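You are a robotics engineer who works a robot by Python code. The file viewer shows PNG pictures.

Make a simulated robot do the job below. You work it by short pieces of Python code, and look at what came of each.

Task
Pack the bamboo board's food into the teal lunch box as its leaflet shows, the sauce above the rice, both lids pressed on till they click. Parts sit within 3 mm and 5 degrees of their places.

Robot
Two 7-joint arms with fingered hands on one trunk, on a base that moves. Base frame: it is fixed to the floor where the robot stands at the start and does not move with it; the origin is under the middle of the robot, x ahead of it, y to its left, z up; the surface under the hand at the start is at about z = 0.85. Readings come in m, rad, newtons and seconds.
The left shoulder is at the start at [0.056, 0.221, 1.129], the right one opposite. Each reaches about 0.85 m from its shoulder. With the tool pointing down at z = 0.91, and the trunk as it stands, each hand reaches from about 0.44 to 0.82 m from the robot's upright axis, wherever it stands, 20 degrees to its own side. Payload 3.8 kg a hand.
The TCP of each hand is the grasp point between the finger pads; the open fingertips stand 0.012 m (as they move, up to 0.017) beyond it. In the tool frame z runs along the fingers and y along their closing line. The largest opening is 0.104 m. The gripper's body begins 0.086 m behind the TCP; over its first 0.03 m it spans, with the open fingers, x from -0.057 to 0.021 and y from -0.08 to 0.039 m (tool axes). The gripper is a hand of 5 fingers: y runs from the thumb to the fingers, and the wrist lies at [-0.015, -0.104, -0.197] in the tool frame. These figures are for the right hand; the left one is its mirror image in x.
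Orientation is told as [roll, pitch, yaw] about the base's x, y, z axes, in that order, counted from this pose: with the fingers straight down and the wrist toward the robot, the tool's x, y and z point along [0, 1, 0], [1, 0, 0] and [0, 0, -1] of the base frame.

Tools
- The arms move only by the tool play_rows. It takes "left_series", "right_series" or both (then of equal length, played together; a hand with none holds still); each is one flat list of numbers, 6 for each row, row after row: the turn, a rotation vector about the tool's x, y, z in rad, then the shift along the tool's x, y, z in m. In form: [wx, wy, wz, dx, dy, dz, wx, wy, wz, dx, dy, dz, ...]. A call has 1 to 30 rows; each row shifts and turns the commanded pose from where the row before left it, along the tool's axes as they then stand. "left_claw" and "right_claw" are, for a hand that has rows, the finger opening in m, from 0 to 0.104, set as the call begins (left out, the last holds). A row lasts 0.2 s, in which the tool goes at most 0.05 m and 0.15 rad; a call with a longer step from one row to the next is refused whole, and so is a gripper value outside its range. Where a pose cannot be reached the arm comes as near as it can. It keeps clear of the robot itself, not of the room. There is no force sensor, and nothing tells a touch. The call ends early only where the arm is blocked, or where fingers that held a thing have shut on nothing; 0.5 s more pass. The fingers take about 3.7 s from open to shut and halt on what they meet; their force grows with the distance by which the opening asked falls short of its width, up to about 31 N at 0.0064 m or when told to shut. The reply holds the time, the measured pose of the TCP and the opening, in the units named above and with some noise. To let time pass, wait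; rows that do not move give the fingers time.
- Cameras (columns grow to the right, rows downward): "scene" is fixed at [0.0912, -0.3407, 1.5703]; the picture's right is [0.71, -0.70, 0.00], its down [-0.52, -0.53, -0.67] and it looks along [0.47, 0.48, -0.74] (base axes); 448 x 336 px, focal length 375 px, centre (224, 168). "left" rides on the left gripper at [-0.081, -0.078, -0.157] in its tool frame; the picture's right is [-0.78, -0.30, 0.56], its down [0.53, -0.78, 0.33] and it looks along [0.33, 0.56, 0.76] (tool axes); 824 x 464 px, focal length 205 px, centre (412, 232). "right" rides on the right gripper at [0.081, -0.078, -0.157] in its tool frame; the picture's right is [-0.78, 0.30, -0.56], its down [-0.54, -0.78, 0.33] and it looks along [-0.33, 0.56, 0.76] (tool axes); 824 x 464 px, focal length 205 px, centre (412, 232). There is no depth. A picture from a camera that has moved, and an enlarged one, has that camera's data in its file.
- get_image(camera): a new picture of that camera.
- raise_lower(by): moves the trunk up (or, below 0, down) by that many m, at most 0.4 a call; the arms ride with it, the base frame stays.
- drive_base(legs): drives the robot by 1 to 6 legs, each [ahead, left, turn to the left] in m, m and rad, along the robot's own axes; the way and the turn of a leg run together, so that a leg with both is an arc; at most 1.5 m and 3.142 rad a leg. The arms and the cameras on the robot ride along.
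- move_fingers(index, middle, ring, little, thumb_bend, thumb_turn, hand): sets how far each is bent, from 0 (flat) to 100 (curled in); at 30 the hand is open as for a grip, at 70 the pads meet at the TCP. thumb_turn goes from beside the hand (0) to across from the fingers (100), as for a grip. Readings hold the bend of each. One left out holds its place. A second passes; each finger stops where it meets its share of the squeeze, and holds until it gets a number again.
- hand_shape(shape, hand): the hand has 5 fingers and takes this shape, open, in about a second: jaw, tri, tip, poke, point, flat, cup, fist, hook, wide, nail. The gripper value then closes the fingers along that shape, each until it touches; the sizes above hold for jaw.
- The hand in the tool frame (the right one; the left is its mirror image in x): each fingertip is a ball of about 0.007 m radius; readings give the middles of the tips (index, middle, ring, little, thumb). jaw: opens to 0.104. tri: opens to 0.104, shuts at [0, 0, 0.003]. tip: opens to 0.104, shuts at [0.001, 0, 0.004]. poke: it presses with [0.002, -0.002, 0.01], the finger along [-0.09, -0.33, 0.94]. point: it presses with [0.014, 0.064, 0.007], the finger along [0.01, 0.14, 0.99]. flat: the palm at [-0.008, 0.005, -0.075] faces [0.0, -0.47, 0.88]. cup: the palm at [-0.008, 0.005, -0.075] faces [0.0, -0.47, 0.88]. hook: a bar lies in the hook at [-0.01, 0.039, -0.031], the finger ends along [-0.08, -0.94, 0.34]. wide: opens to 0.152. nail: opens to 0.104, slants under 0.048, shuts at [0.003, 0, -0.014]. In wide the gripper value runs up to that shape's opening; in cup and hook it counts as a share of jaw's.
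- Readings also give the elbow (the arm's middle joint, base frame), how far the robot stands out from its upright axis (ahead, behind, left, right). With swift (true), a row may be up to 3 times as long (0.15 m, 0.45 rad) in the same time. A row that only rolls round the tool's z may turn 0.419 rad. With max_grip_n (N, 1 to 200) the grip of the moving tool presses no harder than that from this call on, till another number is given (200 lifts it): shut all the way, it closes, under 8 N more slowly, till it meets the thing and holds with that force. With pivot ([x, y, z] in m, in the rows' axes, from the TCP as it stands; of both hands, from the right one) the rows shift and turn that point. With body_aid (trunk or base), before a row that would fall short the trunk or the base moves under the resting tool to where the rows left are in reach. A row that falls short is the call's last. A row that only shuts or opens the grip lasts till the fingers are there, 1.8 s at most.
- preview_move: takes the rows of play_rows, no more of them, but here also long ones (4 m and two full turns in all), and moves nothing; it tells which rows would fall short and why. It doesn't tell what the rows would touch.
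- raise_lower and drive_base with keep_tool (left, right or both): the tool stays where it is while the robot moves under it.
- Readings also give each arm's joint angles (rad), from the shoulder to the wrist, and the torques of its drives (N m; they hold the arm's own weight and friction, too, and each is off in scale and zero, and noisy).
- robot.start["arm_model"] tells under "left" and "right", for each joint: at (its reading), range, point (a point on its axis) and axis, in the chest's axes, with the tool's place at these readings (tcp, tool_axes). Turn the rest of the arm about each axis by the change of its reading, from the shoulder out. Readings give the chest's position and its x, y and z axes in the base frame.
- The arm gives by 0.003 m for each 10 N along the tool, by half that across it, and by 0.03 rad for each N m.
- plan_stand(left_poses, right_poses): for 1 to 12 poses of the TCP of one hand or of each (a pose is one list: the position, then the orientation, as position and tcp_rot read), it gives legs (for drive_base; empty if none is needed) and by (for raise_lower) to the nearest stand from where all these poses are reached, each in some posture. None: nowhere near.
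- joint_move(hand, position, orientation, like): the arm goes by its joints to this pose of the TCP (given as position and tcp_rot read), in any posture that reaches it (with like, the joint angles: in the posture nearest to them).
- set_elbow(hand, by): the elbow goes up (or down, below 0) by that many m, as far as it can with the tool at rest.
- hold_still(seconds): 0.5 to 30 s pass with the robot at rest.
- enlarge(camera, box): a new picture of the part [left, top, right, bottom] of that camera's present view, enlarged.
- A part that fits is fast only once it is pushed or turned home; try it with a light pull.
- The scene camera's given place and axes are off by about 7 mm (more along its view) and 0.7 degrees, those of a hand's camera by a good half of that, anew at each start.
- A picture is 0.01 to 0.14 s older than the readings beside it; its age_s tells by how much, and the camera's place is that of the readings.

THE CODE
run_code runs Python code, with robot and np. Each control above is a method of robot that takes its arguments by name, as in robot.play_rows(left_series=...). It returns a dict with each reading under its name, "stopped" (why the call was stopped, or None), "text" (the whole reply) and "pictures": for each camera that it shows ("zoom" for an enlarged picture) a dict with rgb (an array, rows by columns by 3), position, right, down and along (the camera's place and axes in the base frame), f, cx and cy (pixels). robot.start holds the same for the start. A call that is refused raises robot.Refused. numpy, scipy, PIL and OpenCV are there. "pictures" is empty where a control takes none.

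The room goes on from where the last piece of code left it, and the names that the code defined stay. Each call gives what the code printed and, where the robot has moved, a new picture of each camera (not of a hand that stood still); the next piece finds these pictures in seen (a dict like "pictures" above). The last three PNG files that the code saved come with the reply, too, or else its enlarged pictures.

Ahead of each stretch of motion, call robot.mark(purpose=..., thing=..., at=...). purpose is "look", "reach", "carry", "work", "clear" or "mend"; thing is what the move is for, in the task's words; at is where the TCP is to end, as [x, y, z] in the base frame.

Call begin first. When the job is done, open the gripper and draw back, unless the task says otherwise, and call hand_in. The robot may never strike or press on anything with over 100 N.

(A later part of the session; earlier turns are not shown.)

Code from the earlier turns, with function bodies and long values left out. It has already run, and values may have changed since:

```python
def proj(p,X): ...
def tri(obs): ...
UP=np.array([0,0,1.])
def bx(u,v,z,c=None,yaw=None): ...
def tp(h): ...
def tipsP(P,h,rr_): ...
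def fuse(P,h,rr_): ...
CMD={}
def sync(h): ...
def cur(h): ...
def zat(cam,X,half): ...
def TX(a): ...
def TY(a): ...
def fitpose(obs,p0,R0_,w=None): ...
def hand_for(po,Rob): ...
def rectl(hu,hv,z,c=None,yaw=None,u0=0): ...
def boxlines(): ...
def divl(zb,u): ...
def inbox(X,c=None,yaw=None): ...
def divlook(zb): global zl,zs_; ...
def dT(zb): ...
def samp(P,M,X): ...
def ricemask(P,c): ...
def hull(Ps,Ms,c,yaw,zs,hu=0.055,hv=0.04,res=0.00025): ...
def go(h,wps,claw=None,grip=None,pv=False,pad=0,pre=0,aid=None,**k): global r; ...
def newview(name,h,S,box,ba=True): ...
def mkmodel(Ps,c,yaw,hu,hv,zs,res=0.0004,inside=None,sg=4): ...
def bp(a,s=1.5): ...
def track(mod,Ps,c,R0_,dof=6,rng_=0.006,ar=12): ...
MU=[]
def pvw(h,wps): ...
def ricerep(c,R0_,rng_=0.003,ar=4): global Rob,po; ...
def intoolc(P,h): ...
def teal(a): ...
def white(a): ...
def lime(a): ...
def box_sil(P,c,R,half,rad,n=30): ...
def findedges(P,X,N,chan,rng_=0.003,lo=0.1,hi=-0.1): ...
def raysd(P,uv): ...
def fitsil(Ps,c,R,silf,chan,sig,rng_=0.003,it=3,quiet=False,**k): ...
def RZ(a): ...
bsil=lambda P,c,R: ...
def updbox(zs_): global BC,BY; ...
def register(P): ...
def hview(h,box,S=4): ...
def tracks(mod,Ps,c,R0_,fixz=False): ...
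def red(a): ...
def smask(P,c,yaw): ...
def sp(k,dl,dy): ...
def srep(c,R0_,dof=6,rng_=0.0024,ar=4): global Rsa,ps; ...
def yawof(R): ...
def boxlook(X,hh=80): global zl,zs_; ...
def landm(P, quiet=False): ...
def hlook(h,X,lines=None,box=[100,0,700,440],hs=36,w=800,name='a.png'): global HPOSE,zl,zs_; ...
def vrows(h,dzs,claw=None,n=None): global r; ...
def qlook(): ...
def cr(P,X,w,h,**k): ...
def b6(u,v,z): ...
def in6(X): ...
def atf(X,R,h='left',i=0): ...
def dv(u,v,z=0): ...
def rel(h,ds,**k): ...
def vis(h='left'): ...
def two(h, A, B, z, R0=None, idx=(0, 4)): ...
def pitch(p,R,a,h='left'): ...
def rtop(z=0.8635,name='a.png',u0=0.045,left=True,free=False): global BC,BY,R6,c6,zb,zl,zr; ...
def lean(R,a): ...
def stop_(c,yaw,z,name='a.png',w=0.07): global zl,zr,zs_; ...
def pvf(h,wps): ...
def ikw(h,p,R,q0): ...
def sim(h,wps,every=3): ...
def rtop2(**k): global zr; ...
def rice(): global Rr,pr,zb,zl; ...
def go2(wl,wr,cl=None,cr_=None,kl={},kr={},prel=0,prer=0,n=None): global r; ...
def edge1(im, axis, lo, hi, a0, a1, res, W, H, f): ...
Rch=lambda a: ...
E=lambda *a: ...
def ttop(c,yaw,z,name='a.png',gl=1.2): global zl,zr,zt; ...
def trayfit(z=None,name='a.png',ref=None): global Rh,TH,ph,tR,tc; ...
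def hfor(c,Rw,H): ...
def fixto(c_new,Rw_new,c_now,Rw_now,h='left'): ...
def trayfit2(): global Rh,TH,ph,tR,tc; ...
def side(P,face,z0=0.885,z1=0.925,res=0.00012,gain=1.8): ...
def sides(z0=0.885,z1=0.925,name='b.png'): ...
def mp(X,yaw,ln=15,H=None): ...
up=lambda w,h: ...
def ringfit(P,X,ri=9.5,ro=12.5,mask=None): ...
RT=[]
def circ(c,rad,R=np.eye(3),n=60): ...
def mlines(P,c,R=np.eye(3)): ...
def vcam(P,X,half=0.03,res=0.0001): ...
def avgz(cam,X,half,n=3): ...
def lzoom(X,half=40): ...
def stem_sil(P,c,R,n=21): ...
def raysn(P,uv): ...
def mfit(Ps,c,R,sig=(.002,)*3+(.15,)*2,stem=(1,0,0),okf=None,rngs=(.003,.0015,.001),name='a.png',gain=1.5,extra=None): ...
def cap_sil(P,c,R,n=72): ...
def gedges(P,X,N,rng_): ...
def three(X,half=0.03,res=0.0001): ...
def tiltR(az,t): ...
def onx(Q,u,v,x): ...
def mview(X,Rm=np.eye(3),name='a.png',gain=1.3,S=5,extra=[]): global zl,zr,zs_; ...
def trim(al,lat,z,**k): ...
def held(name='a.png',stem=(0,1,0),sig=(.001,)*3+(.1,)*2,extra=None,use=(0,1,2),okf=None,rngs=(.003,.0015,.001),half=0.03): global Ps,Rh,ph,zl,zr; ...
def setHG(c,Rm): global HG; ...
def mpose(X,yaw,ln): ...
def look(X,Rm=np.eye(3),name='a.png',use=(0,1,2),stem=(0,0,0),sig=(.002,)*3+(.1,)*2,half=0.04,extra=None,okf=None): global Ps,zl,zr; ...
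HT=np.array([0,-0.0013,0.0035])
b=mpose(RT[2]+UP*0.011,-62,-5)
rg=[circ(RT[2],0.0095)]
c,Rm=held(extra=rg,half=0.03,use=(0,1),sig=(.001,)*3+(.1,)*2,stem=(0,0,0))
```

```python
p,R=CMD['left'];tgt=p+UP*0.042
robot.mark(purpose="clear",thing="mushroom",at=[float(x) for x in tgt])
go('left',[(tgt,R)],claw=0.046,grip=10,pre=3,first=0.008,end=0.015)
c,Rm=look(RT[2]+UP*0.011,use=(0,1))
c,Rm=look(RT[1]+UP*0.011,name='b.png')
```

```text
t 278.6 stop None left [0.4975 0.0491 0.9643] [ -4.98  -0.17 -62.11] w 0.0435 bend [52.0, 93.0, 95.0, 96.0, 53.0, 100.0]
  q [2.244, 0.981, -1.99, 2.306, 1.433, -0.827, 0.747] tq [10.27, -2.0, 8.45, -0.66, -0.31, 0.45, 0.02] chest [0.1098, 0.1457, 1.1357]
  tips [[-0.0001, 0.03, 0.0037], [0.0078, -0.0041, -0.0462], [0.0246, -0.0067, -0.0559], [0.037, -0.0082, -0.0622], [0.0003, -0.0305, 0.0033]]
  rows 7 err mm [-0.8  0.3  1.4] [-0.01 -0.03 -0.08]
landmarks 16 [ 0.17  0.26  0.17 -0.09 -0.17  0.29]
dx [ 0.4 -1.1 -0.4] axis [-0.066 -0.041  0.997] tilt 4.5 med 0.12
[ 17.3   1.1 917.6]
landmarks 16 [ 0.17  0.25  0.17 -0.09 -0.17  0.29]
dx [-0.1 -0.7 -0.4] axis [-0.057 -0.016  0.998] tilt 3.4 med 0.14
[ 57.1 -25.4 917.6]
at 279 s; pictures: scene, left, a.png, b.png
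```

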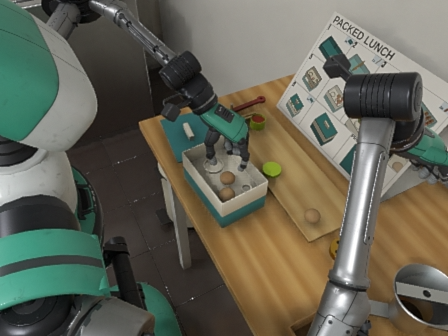

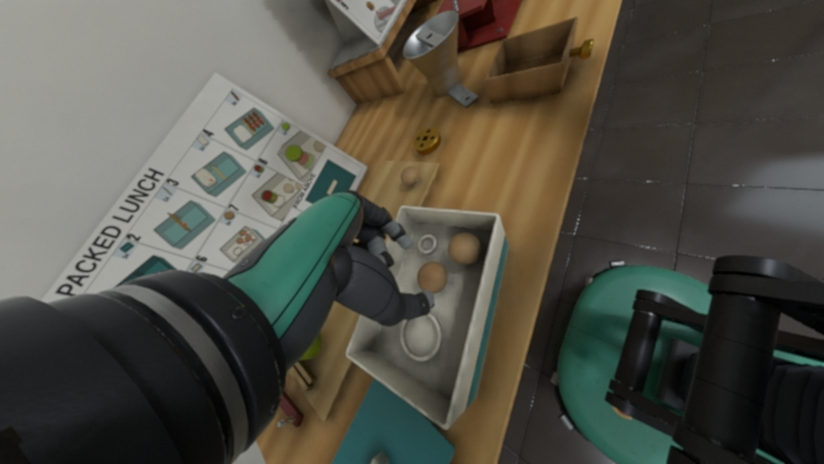

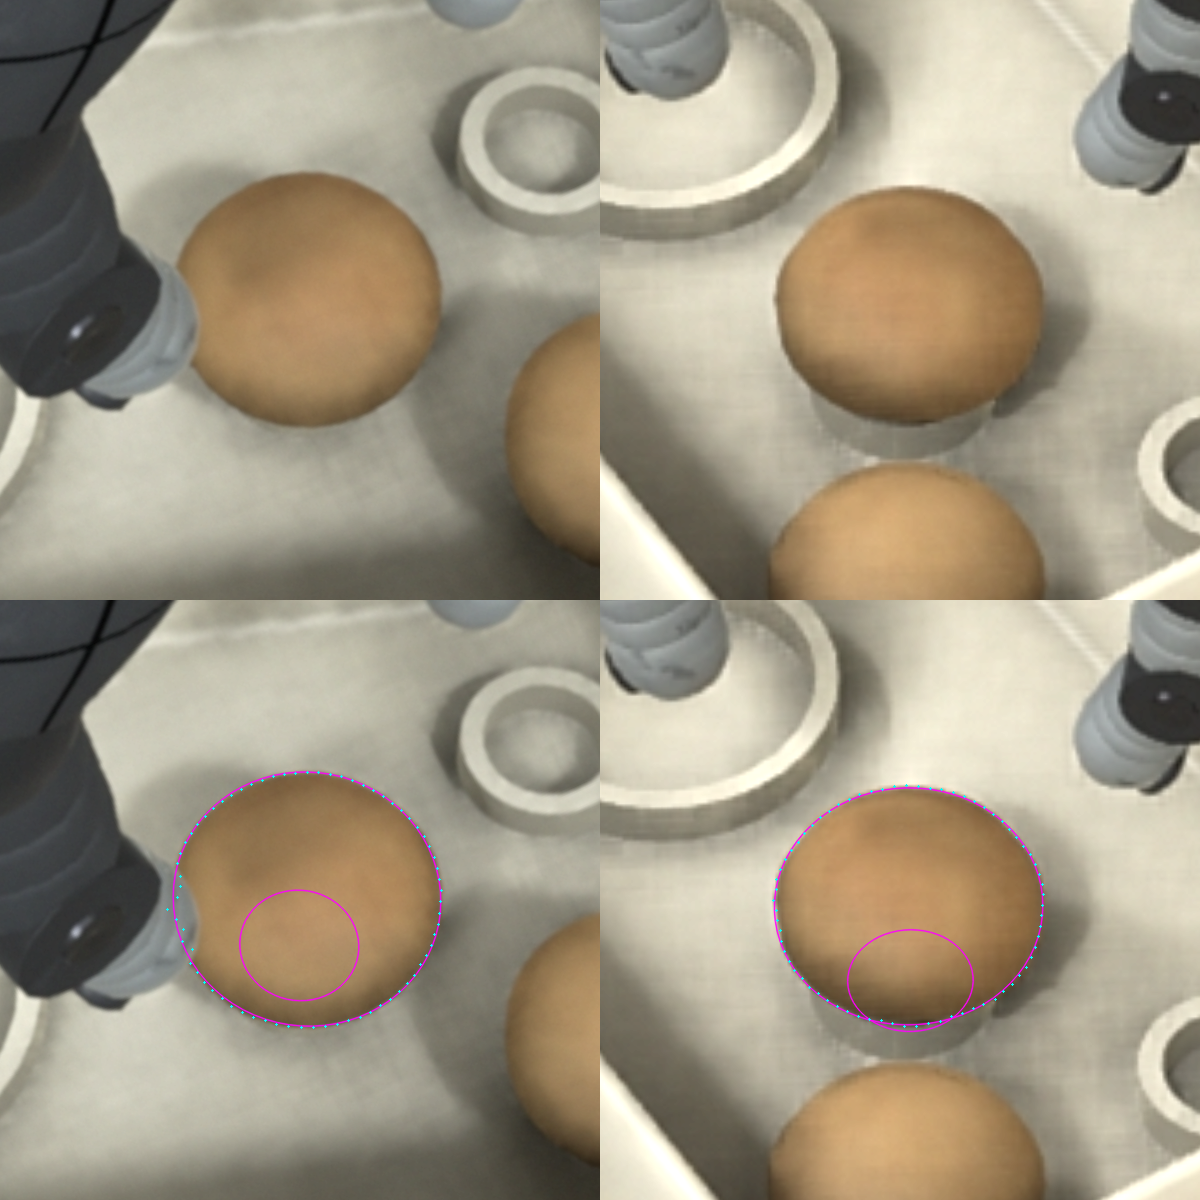

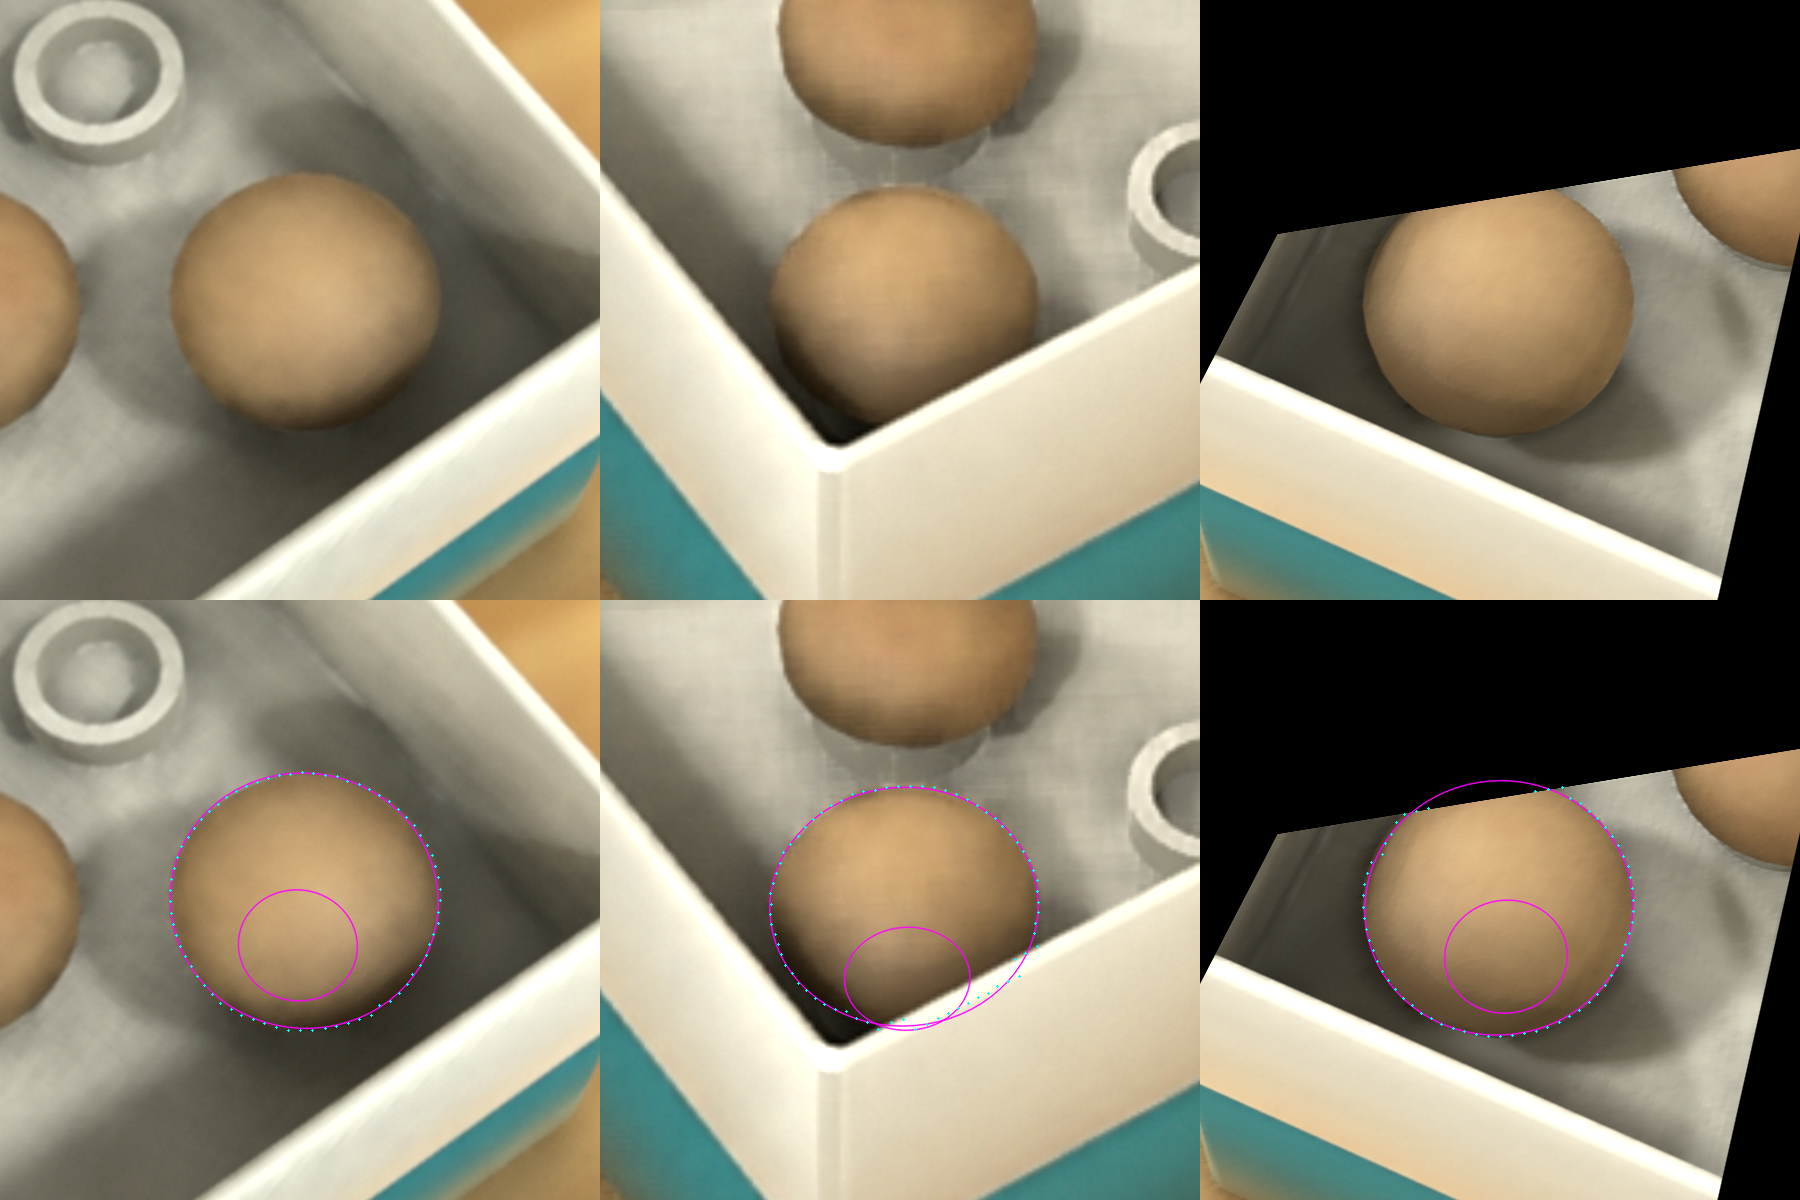

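```python
MA=np.array([.0179,.0179,.0118])
for X in (RT[2],RT[1]):
    Ps=three(X+UP*0.011,0.04,0.04/300);mfit(Ps[:2],X+UP*0.011,np.eye(3),stem=(0,0),name='b.png')
# big ring
X=bx(-0.0447,0.0005,0.907);Pb=three(X,0.04,0.0001)[:2];F=[ringfit(P,X,21.4,24.5) for P in Pb];BR,e=tri([(P,*proj(P,f)) for P,f in zip(Pb,F)]);print('big ring',[inbox(f)[:2].round(1) for f in F],inbox(BR).round(1),e)
a=mp(MU[1]-UP*0.0028,-122,27,H=HT)
robot.mark(purpose="reach",thing="mushroom",at=[float(x) for x in a[0]])
go('left',[mp(bx(0.105,0.055,0.975),-88,9,H=HT),mp(MU[1]+np.array([-0.012,0.008,0.04]),-118,25,H=HT),a],blend=0.03,end=0.005)
ph,Rh=mview(MU[1])
```

```text
dx [ 0.4 -1.1 -0.5] axis [-0.037 -0.025  0.999] tilt 2.6 med 0.11
dx [-0.2 -0.7 -0.3] axis [-0.031  0.014  0.999] tilt 1.9 med 0.12
big ring [array([-44.5,   0.5]), array([-44.5,   0.7])] [-44.5   0.7 906.9] [0.0001, 0.0001]
t 281.5 stop None left [ 0.5758 -0.1388  0.8776] [  27.16   -0.17 -122.21] w 0.0433 bend [52.0, 93.0, 95.0, 96.0, 53.0, 100.0]
  q [1.777, 0.394, -1.829, 1.536, 1.712, -0.552, -0.829] tq [16.23, 0.68, 9.75, 1.0, 0.01, 0.63, 0.04] chest [0.1086, 0.1451, 1.1357]
  tips [[-0.0001, 0.03, 0.0037], [0.0078, -0.0041, -0.0462], [0.0246, -0.0067, -0.0559], [0.037, -0.0082, -0.0622], [0.0003, -0.0305, 0.0033]]
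  rows 13 err mm [-0.3  0.5 -0.7] [-0.25 -0.03 -0.1 ]
landmarks 2 [-0.05  0.09  0.1  -0.08  0.1   1.01]
vis-cmd [ 0.1 -0.3 -1.2] [-0.25 -0.04 -0.1 ]
[31.5  0.3 -4.1]
[-29.    0.4  -3.7]
at 282 s; pictures: scene, left, b.png, a.png
```

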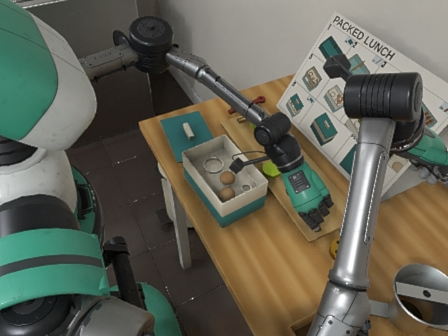

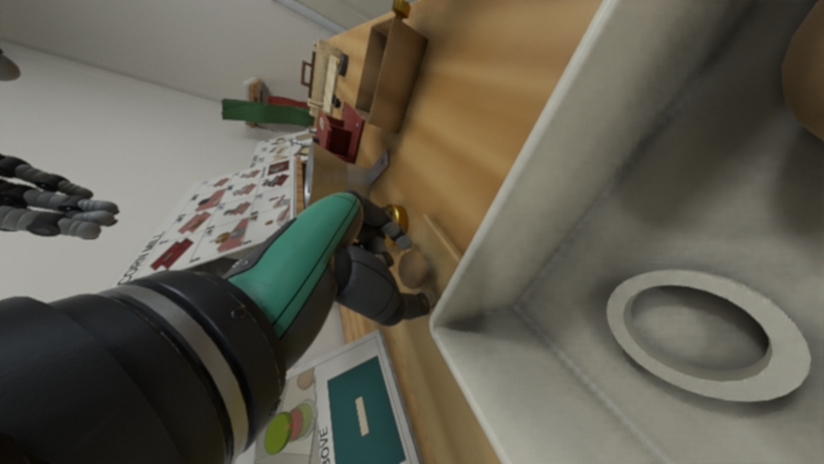

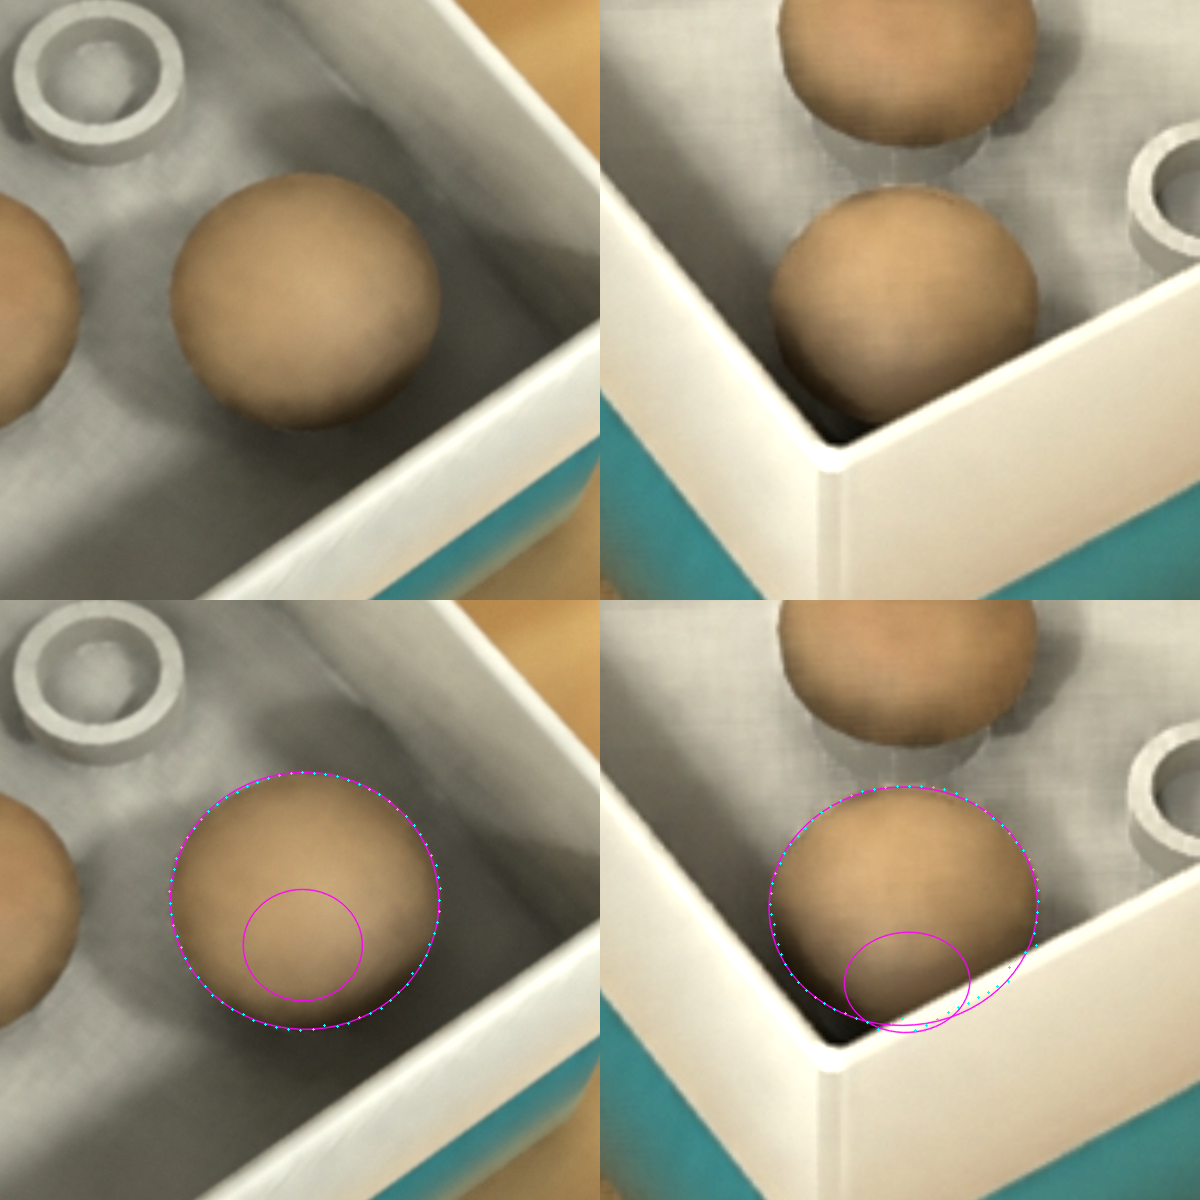

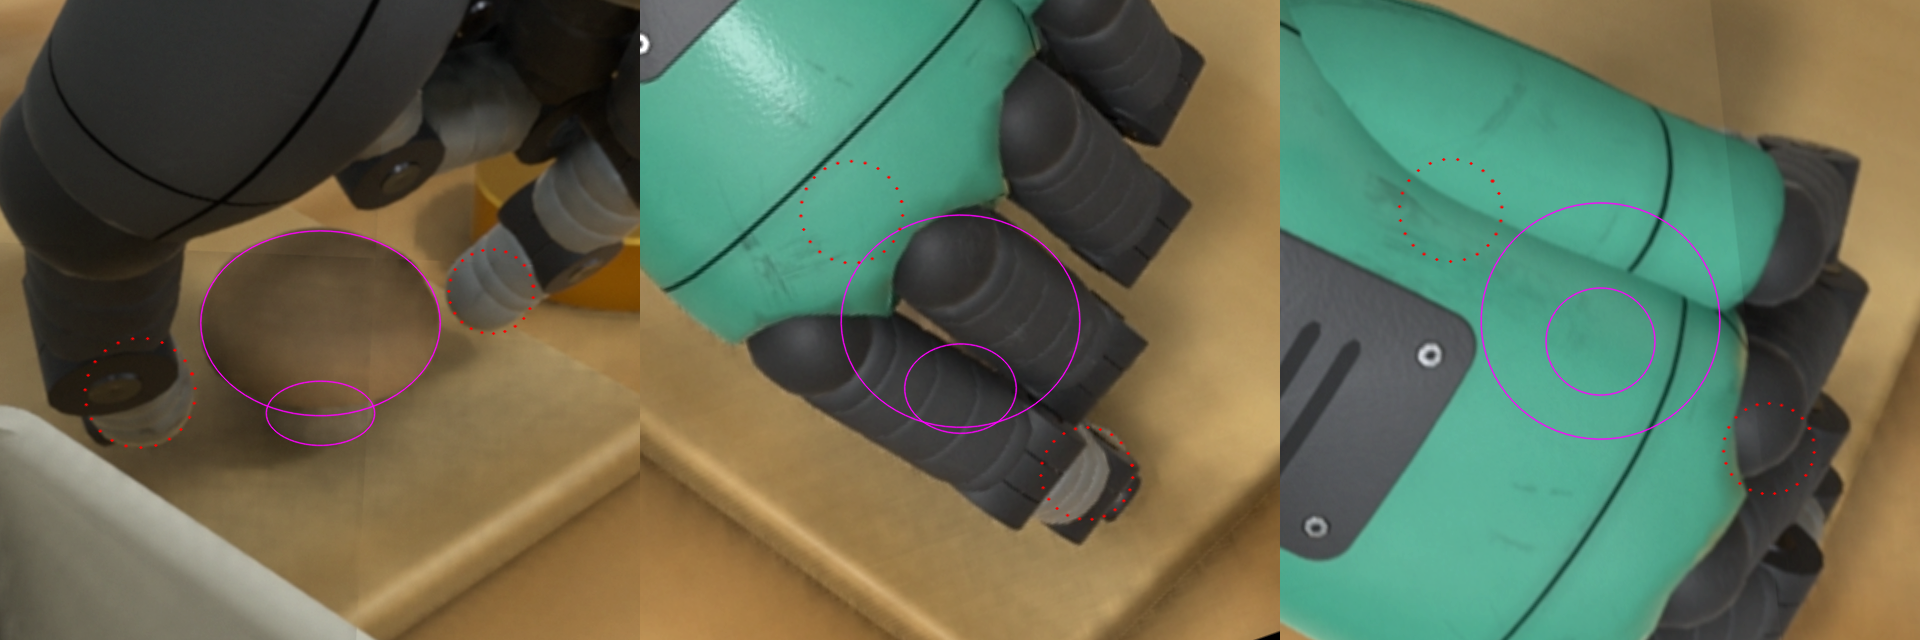

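```python
trim(0,0,1.6,claw=0.0325,grip=2.5,pad=4)
p,R=cur('left');HG=(R.T@(MU[1]-p),R.T@UP)
c,Rm=held(use=(0,),stem=(1,0,0),sig=(.0005,)*3+(.1,)*2)
```

```text
t 282.6 stop None left [ 0.5781 -0.1378  0.8791] [  27.16   -0.17 -122.1 ] w 0.0316 bend [56.0, 93.0, 95.0, 96.0, 58.0, 100.0]
  q [1.778, 0.398, -1.826, 1.538, 1.716, -0.557, -0.831] tq [16.32, 0.26, 10.07, 0.87, 0.11, 0.64, 0.05] chest [0.1084, 0.1452, 1.1357]
  tips [[-0.0005, 0.024, 0.0034], [0.0078, -0.0023, -0.0468], [0.0245, -0.0071, -0.0544], [0.0361, -0.0073, -0.0613], [0.0006, -0.025, 0.0035]]
  rows 5 err mm [ 0.9  1.  -1.2] [-0.26 -0.04 -0.04]
landmarks 3 [ 0.18 -0.61  0.26 -0.37 -0.14 -0.03]
vis-cmd [ 0.8  0.7 -0.8]
dx [-0.2  0.1  0.1] axis [ 0.016 -0.054  0.998] tilt 3.2 med 0.16
in hand [ 0.7 -0.   1.1] [ 0.494  0.041 -0.869] cap [182.  120.9 878.6] stem [181.2 120.4 861.6]
at 283 s; pictures: scene, left, a.png
```

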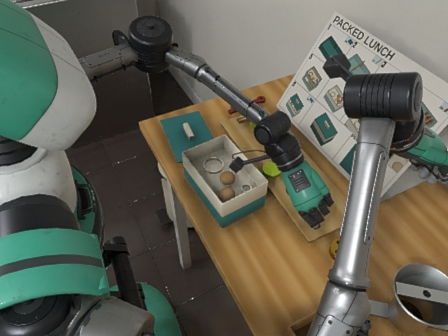

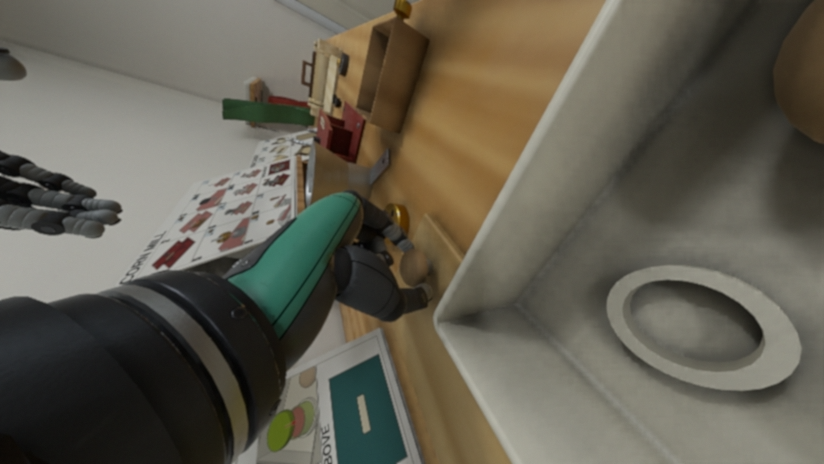

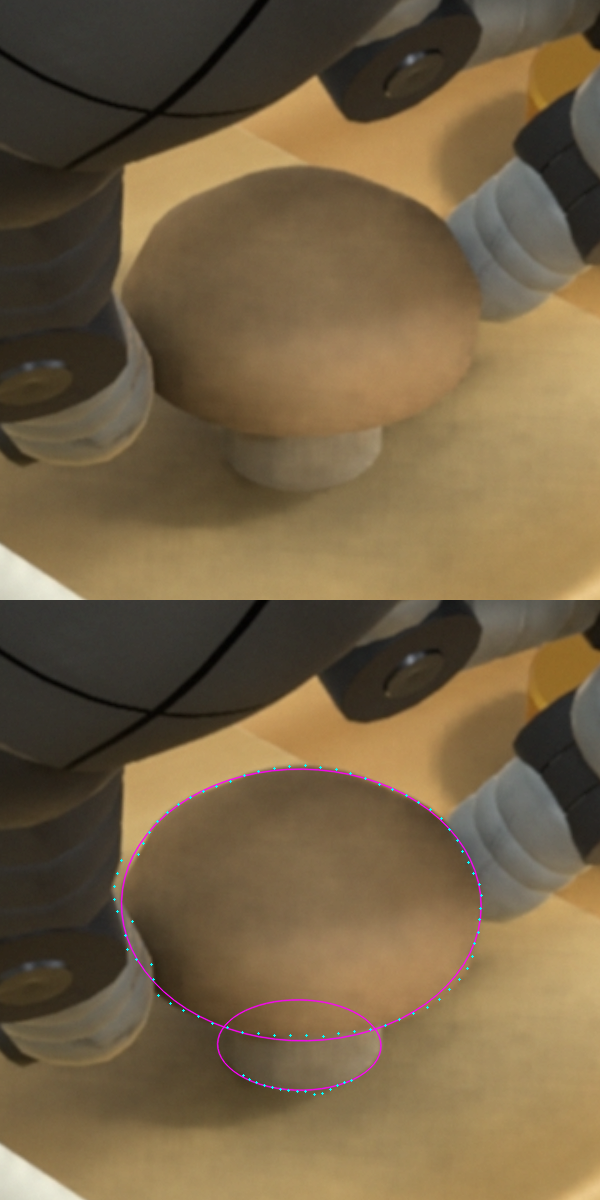

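```python
SR=0.008
setHG(c,np.eye(3))
b=mpose(RT[0]+UP*0.011,-150,27)
robot.mark(purpose="carry",thing="mushroom",at=[float(x) for x in b[0]])
go('left',[up(CMD['left'],0.03),mpose(bx(0.115,0.075,0.982),-138,27),up(b,0.062),up(b,0.012)],blend=0.025,first=0.007,end=0.006,step=0.035)
rg=[circ(RT[0],0.0095)]
c,Rm=held(extra=rg,half=0.045,sig=(.0007,)*3+(.03,)*2,stem=(1,0,0));print(inbox(RT[0]))
```

```text
t 285.7 stop None left [0.515  0.0063 0.9308] [  27.27   -0.29 -150.17] w 0.0315 bend [56.0, 93.0, 95.0, 96.0, 58.0, 100.0]
  q [1.705, 0.885, -1.59, 1.946, 2.08, -0.934, -1.518] tq [12.3, 0.41, 9.49, 1.56, 0.46, 0.41, 0.05] chest [0.1091, 0.1456, 1.1363]
  tips [[-0.0005, 0.024, 0.0034], [0.0078, -0.0023, -0.0468], [0.0245, -0.0071, -0.0544], [0.0361, -0.0073, -0.0613], [0.0006, -0.025, 0.0035]]
  rows 13 err mm [ 0.8  0.4 -0.8] [-0.08  0.04 -0.07]
no landmarks
vis-cmd [ 0.8  0.5 -0.8]
dx [ 0.2 -0.5 -0.5] axis [-0.022 -0.035  0.999] tilt 2.4 med 0.22
in hand [1.  0.1 1.8] [ 0.475  0.041 -0.879] cap [ 56.3  27.3 928.9] stem [ 55.6  27.5 911.9]
[ 56.4334  26.3793 907.2325]
at 286 s; pictures: scene, left, a.png
```

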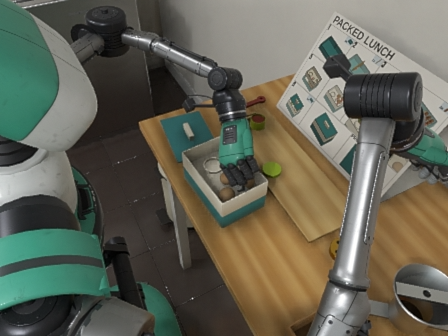

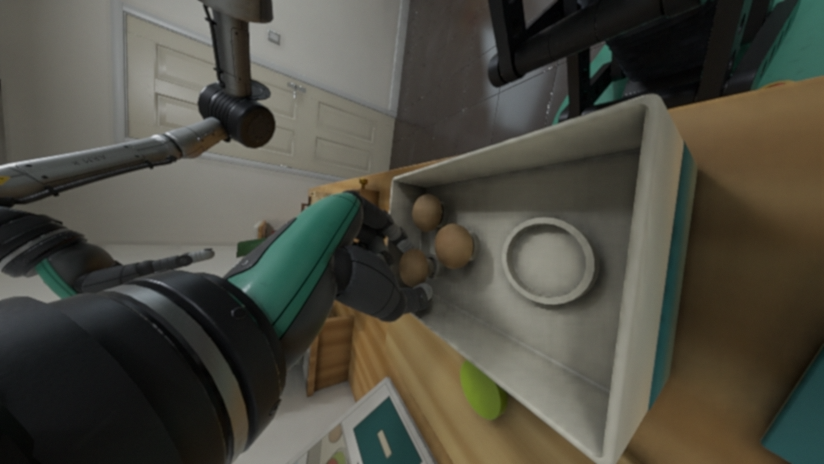

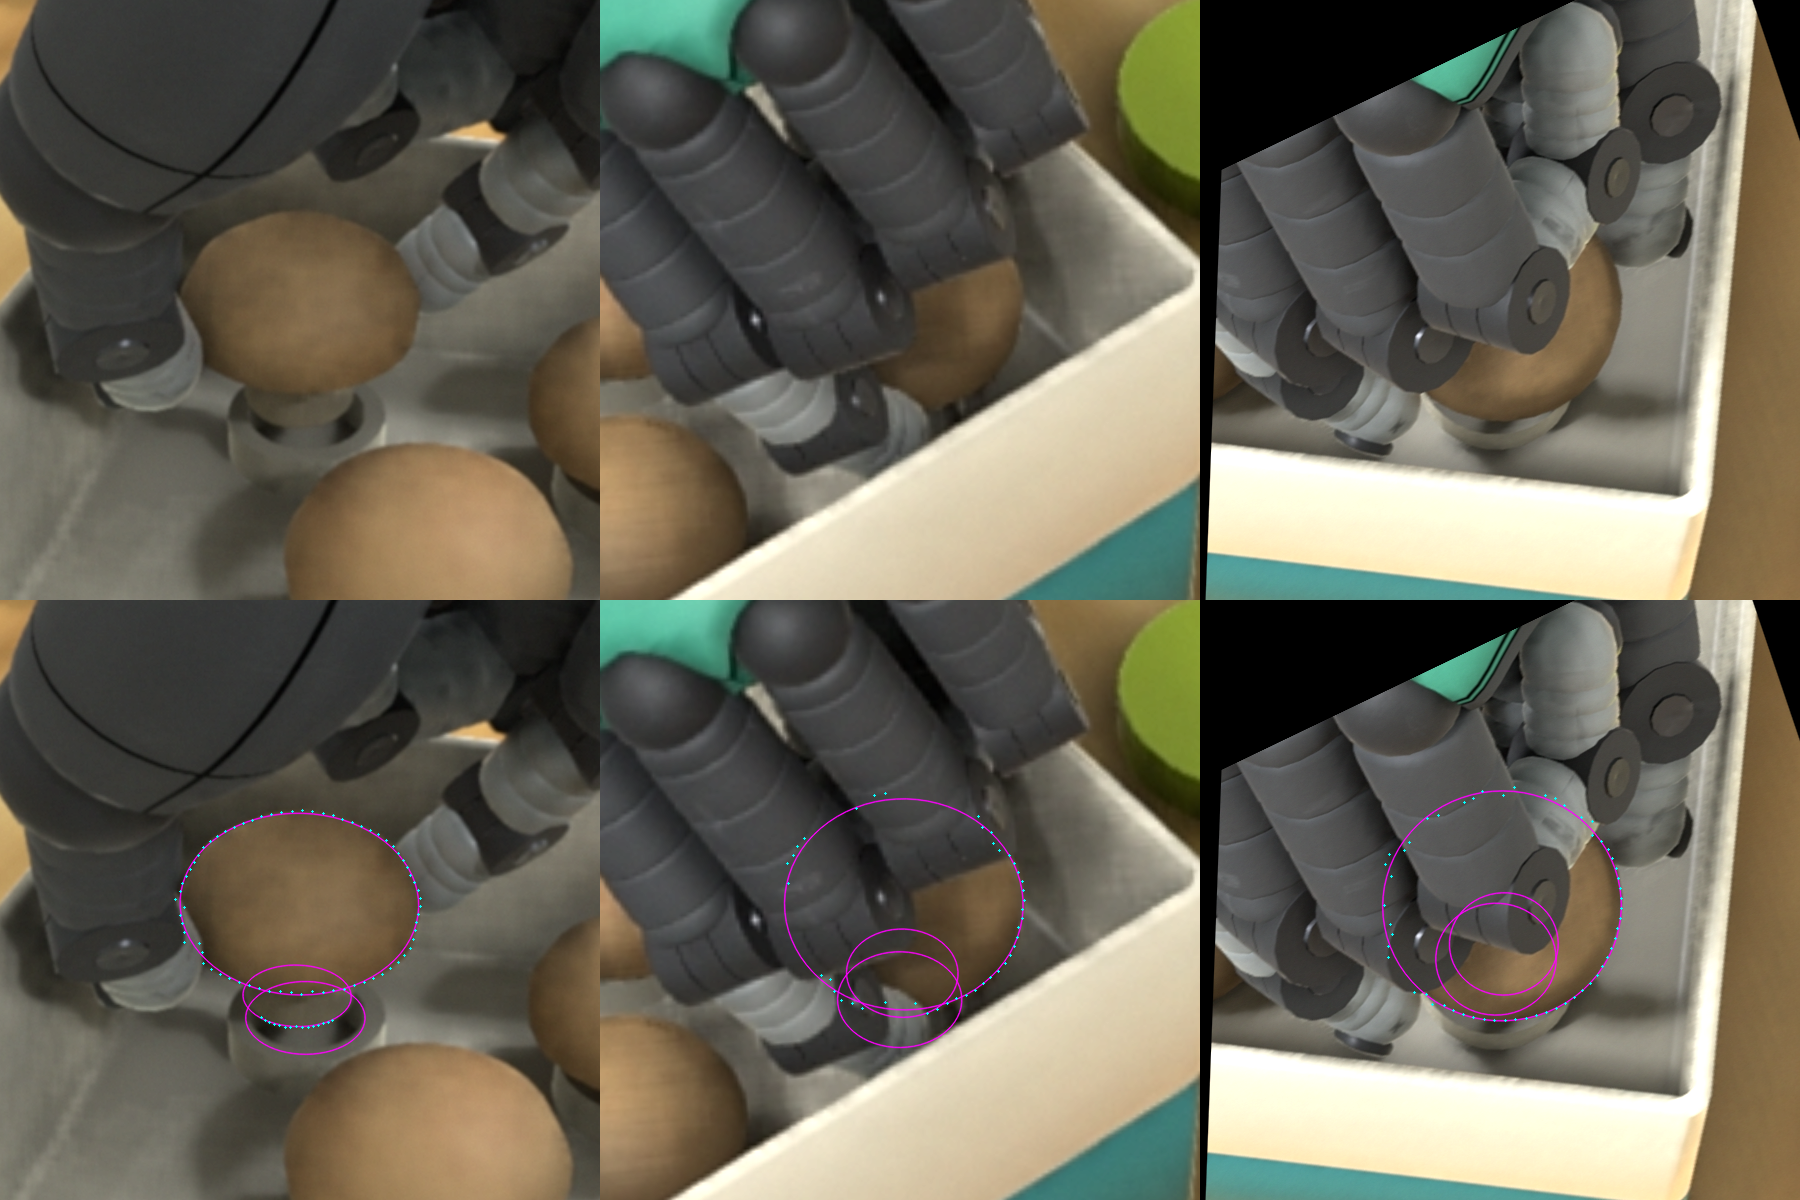

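```python
setHG(c,np.eye(3))
w=fixto(c+dv(0.2,-1.2,-3.0),RZ(4),c,np.eye(3))
go('left',[w],first=0.003,end=0.003)
c,Rm=held(extra=rg,half=0.045,sig=(.0007,)*3+(.03,)*2,stem=(1,0,0))
```

```text
t 286.7 stop None left [0.5146 0.0059 0.9276] [  27.27   -0.29 -146.05] w 0.0315 bend [56.0, 93.0, 95.0, 96.0, 58.0, 100.0]
  q [1.733, 0.902, -1.632, 1.986, 2.039, -0.867, -1.433] tq [12.28, -0.35, 10.04, 1.33, 0.51, 0.54, 0.03] chest [0.1085, 0.1454, 1.1369]
  tips [[-0.0005, 0.024, 0.0034], [0.0078, -0.0023, -0.0468], [0.0245, -0.0071, -0.0544], [0.0361, -0.0073, -0.0613], [0.0006, -0.025, 0.0035]]
  rows 2 err mm [ 1.5  0.7 -0.5] [-0.12 -0.01 -0.04]
landmarks 1 [ 0.24  0.04 -0.    0.01 -0.06  0.06]
vis-cmd [ 1.3  0.7 -0.6]
dx [-0.2  0.5  0.2] axis [-0.027 -0.03   0.999] tilt 2.3 med 0.26
in hand [ 0.6 -0.   1.3] [ 0.467  0.044 -0.883] cap [ 55.8  26.3 926.4] stem [ 55.2  26.7 909.4]
at 287 s; pictures: scene, left, a.png
```

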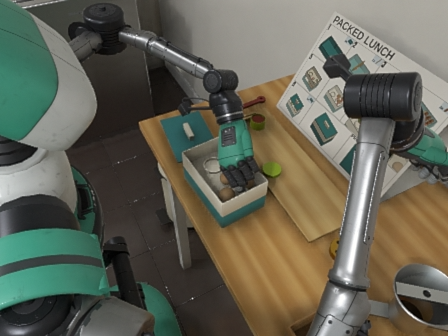

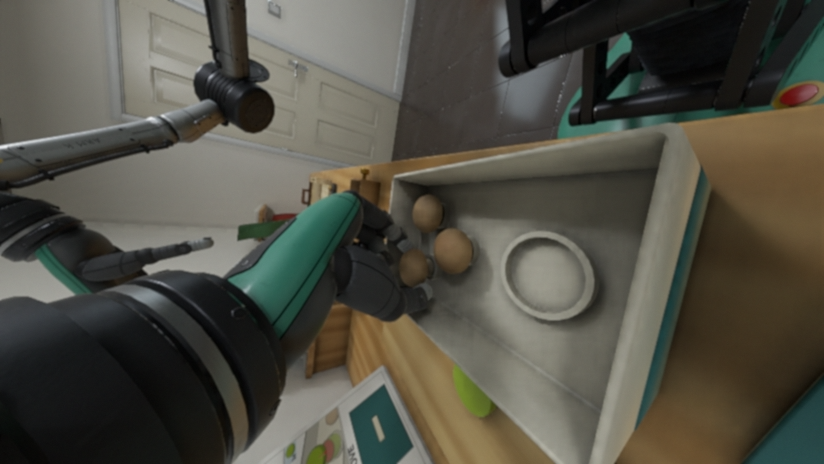

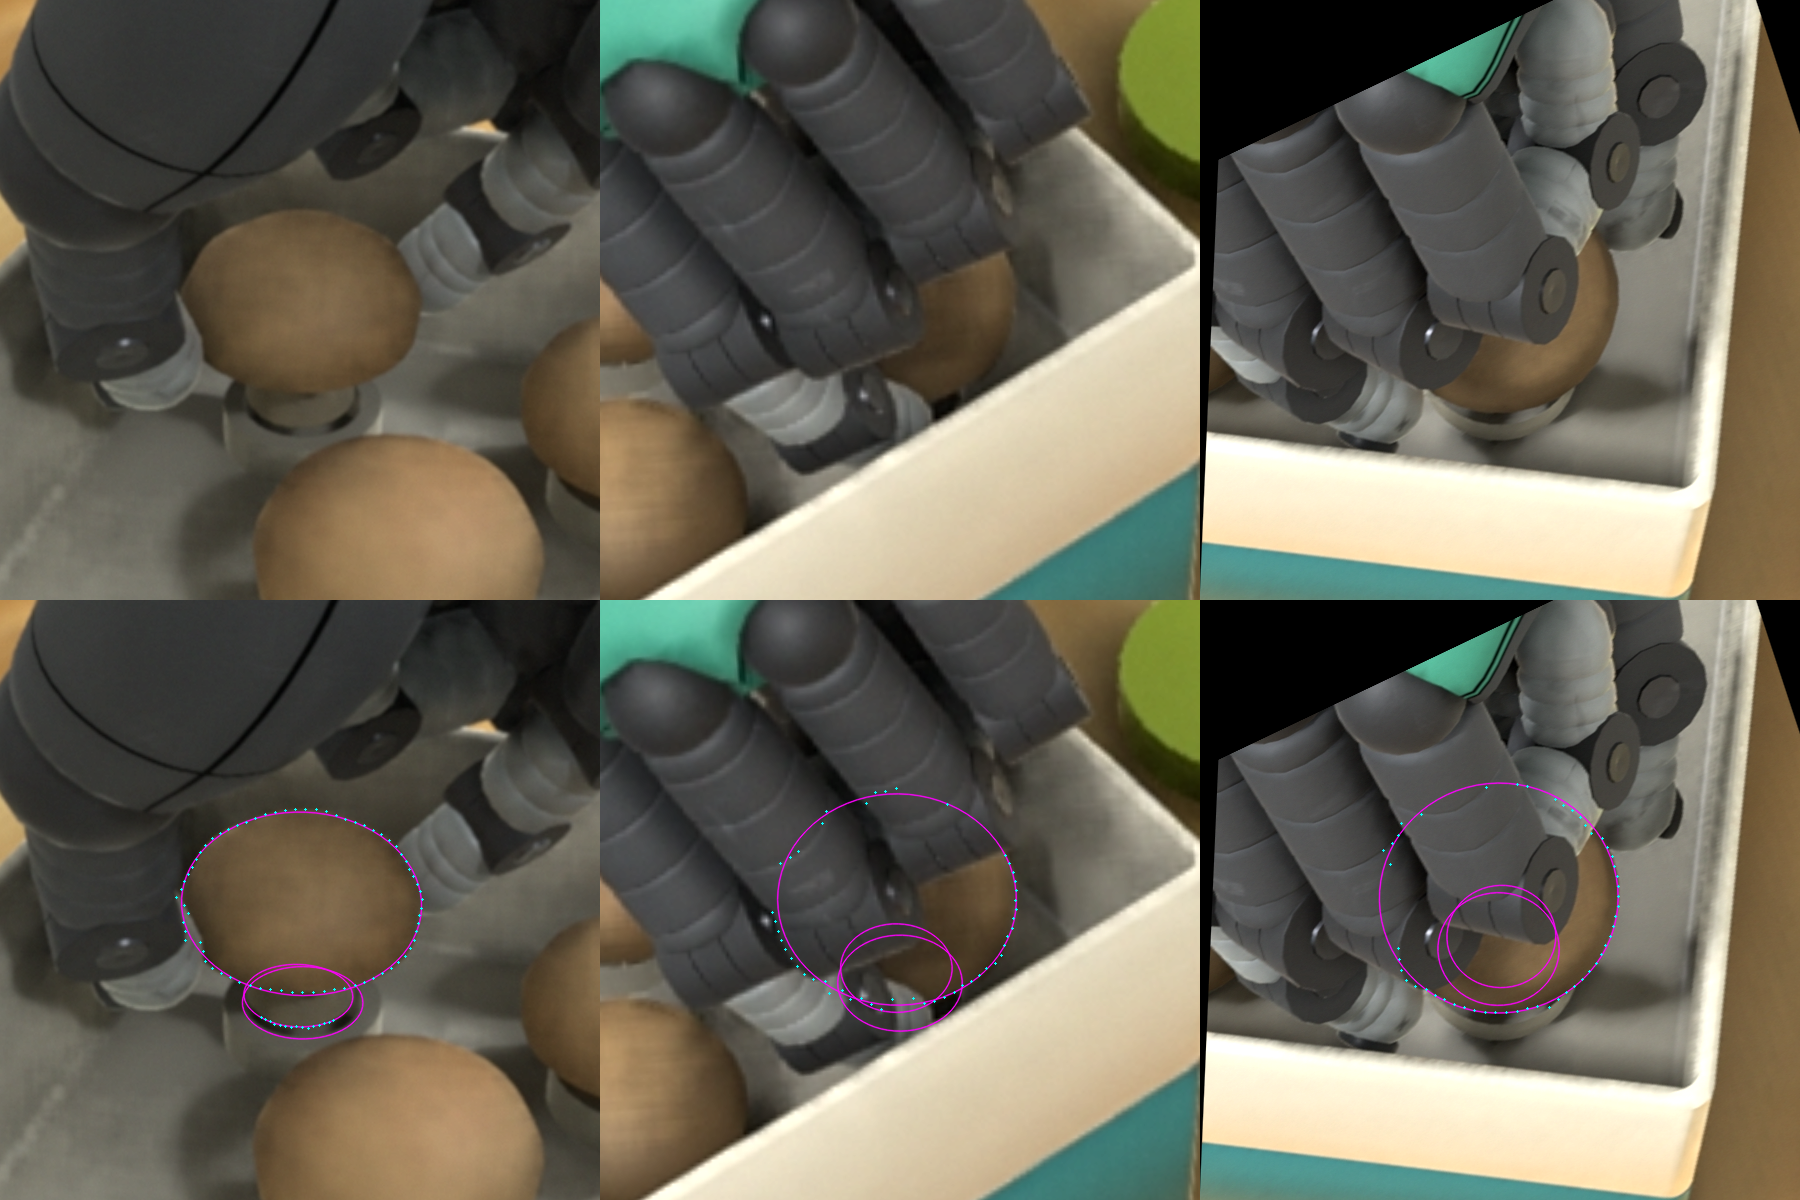

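```python
rel('left',[(0.4,-0.1,-1.5),(0,0,-6.3)],first=0.003,end=0.003,blend=0.0005)
c,Rm=held(extra=rg,half=0.045,sig=(.0007,)*3+(.03,)*2,stem=(0,0,0))
```

```text
t 287.6 stop None left [0.5156 0.0043 0.9192] [  27.27   -0.29 -146.28] w 0.0315 bend [56.0, 93.0, 95.0, 96.0, 58.0, 100.0]
  q [1.714, 0.897, -1.635, 1.981, 2.028, -0.857, -1.443] tq [12.9, 0.09, 9.37, 1.32, 0.48, 0.48, 0.02] chest [0.1084, 0.1454, 1.1369]
  tips [[-0.0005, 0.024, 0.0034], [0.0078, -0.0023, -0.0468], [0.0245, -0.0071, -0.0544], [0.0361, -0.0073, -0.0613], [0.0006, -0.025, 0.0035]]
  rows 3 err mm [ 1.7 -0.5 -0.7] [-0.18  0.05 -0.29]
no landmarks
vis-cmd [ 1.7 -0.5 -0.8]
dx [-0.5  0.7  0.8] axis [-0.039 -0.061  0.997] tilt 4.1 med 0.26
in hand [0.6 0.1 0.7] [ 0.483  0.072 -0.873] cap [ 57.1  26.5 918.9] stem [ 56.   26.9 902. ]
at 288 s; pictures: scene, left, a.png
```

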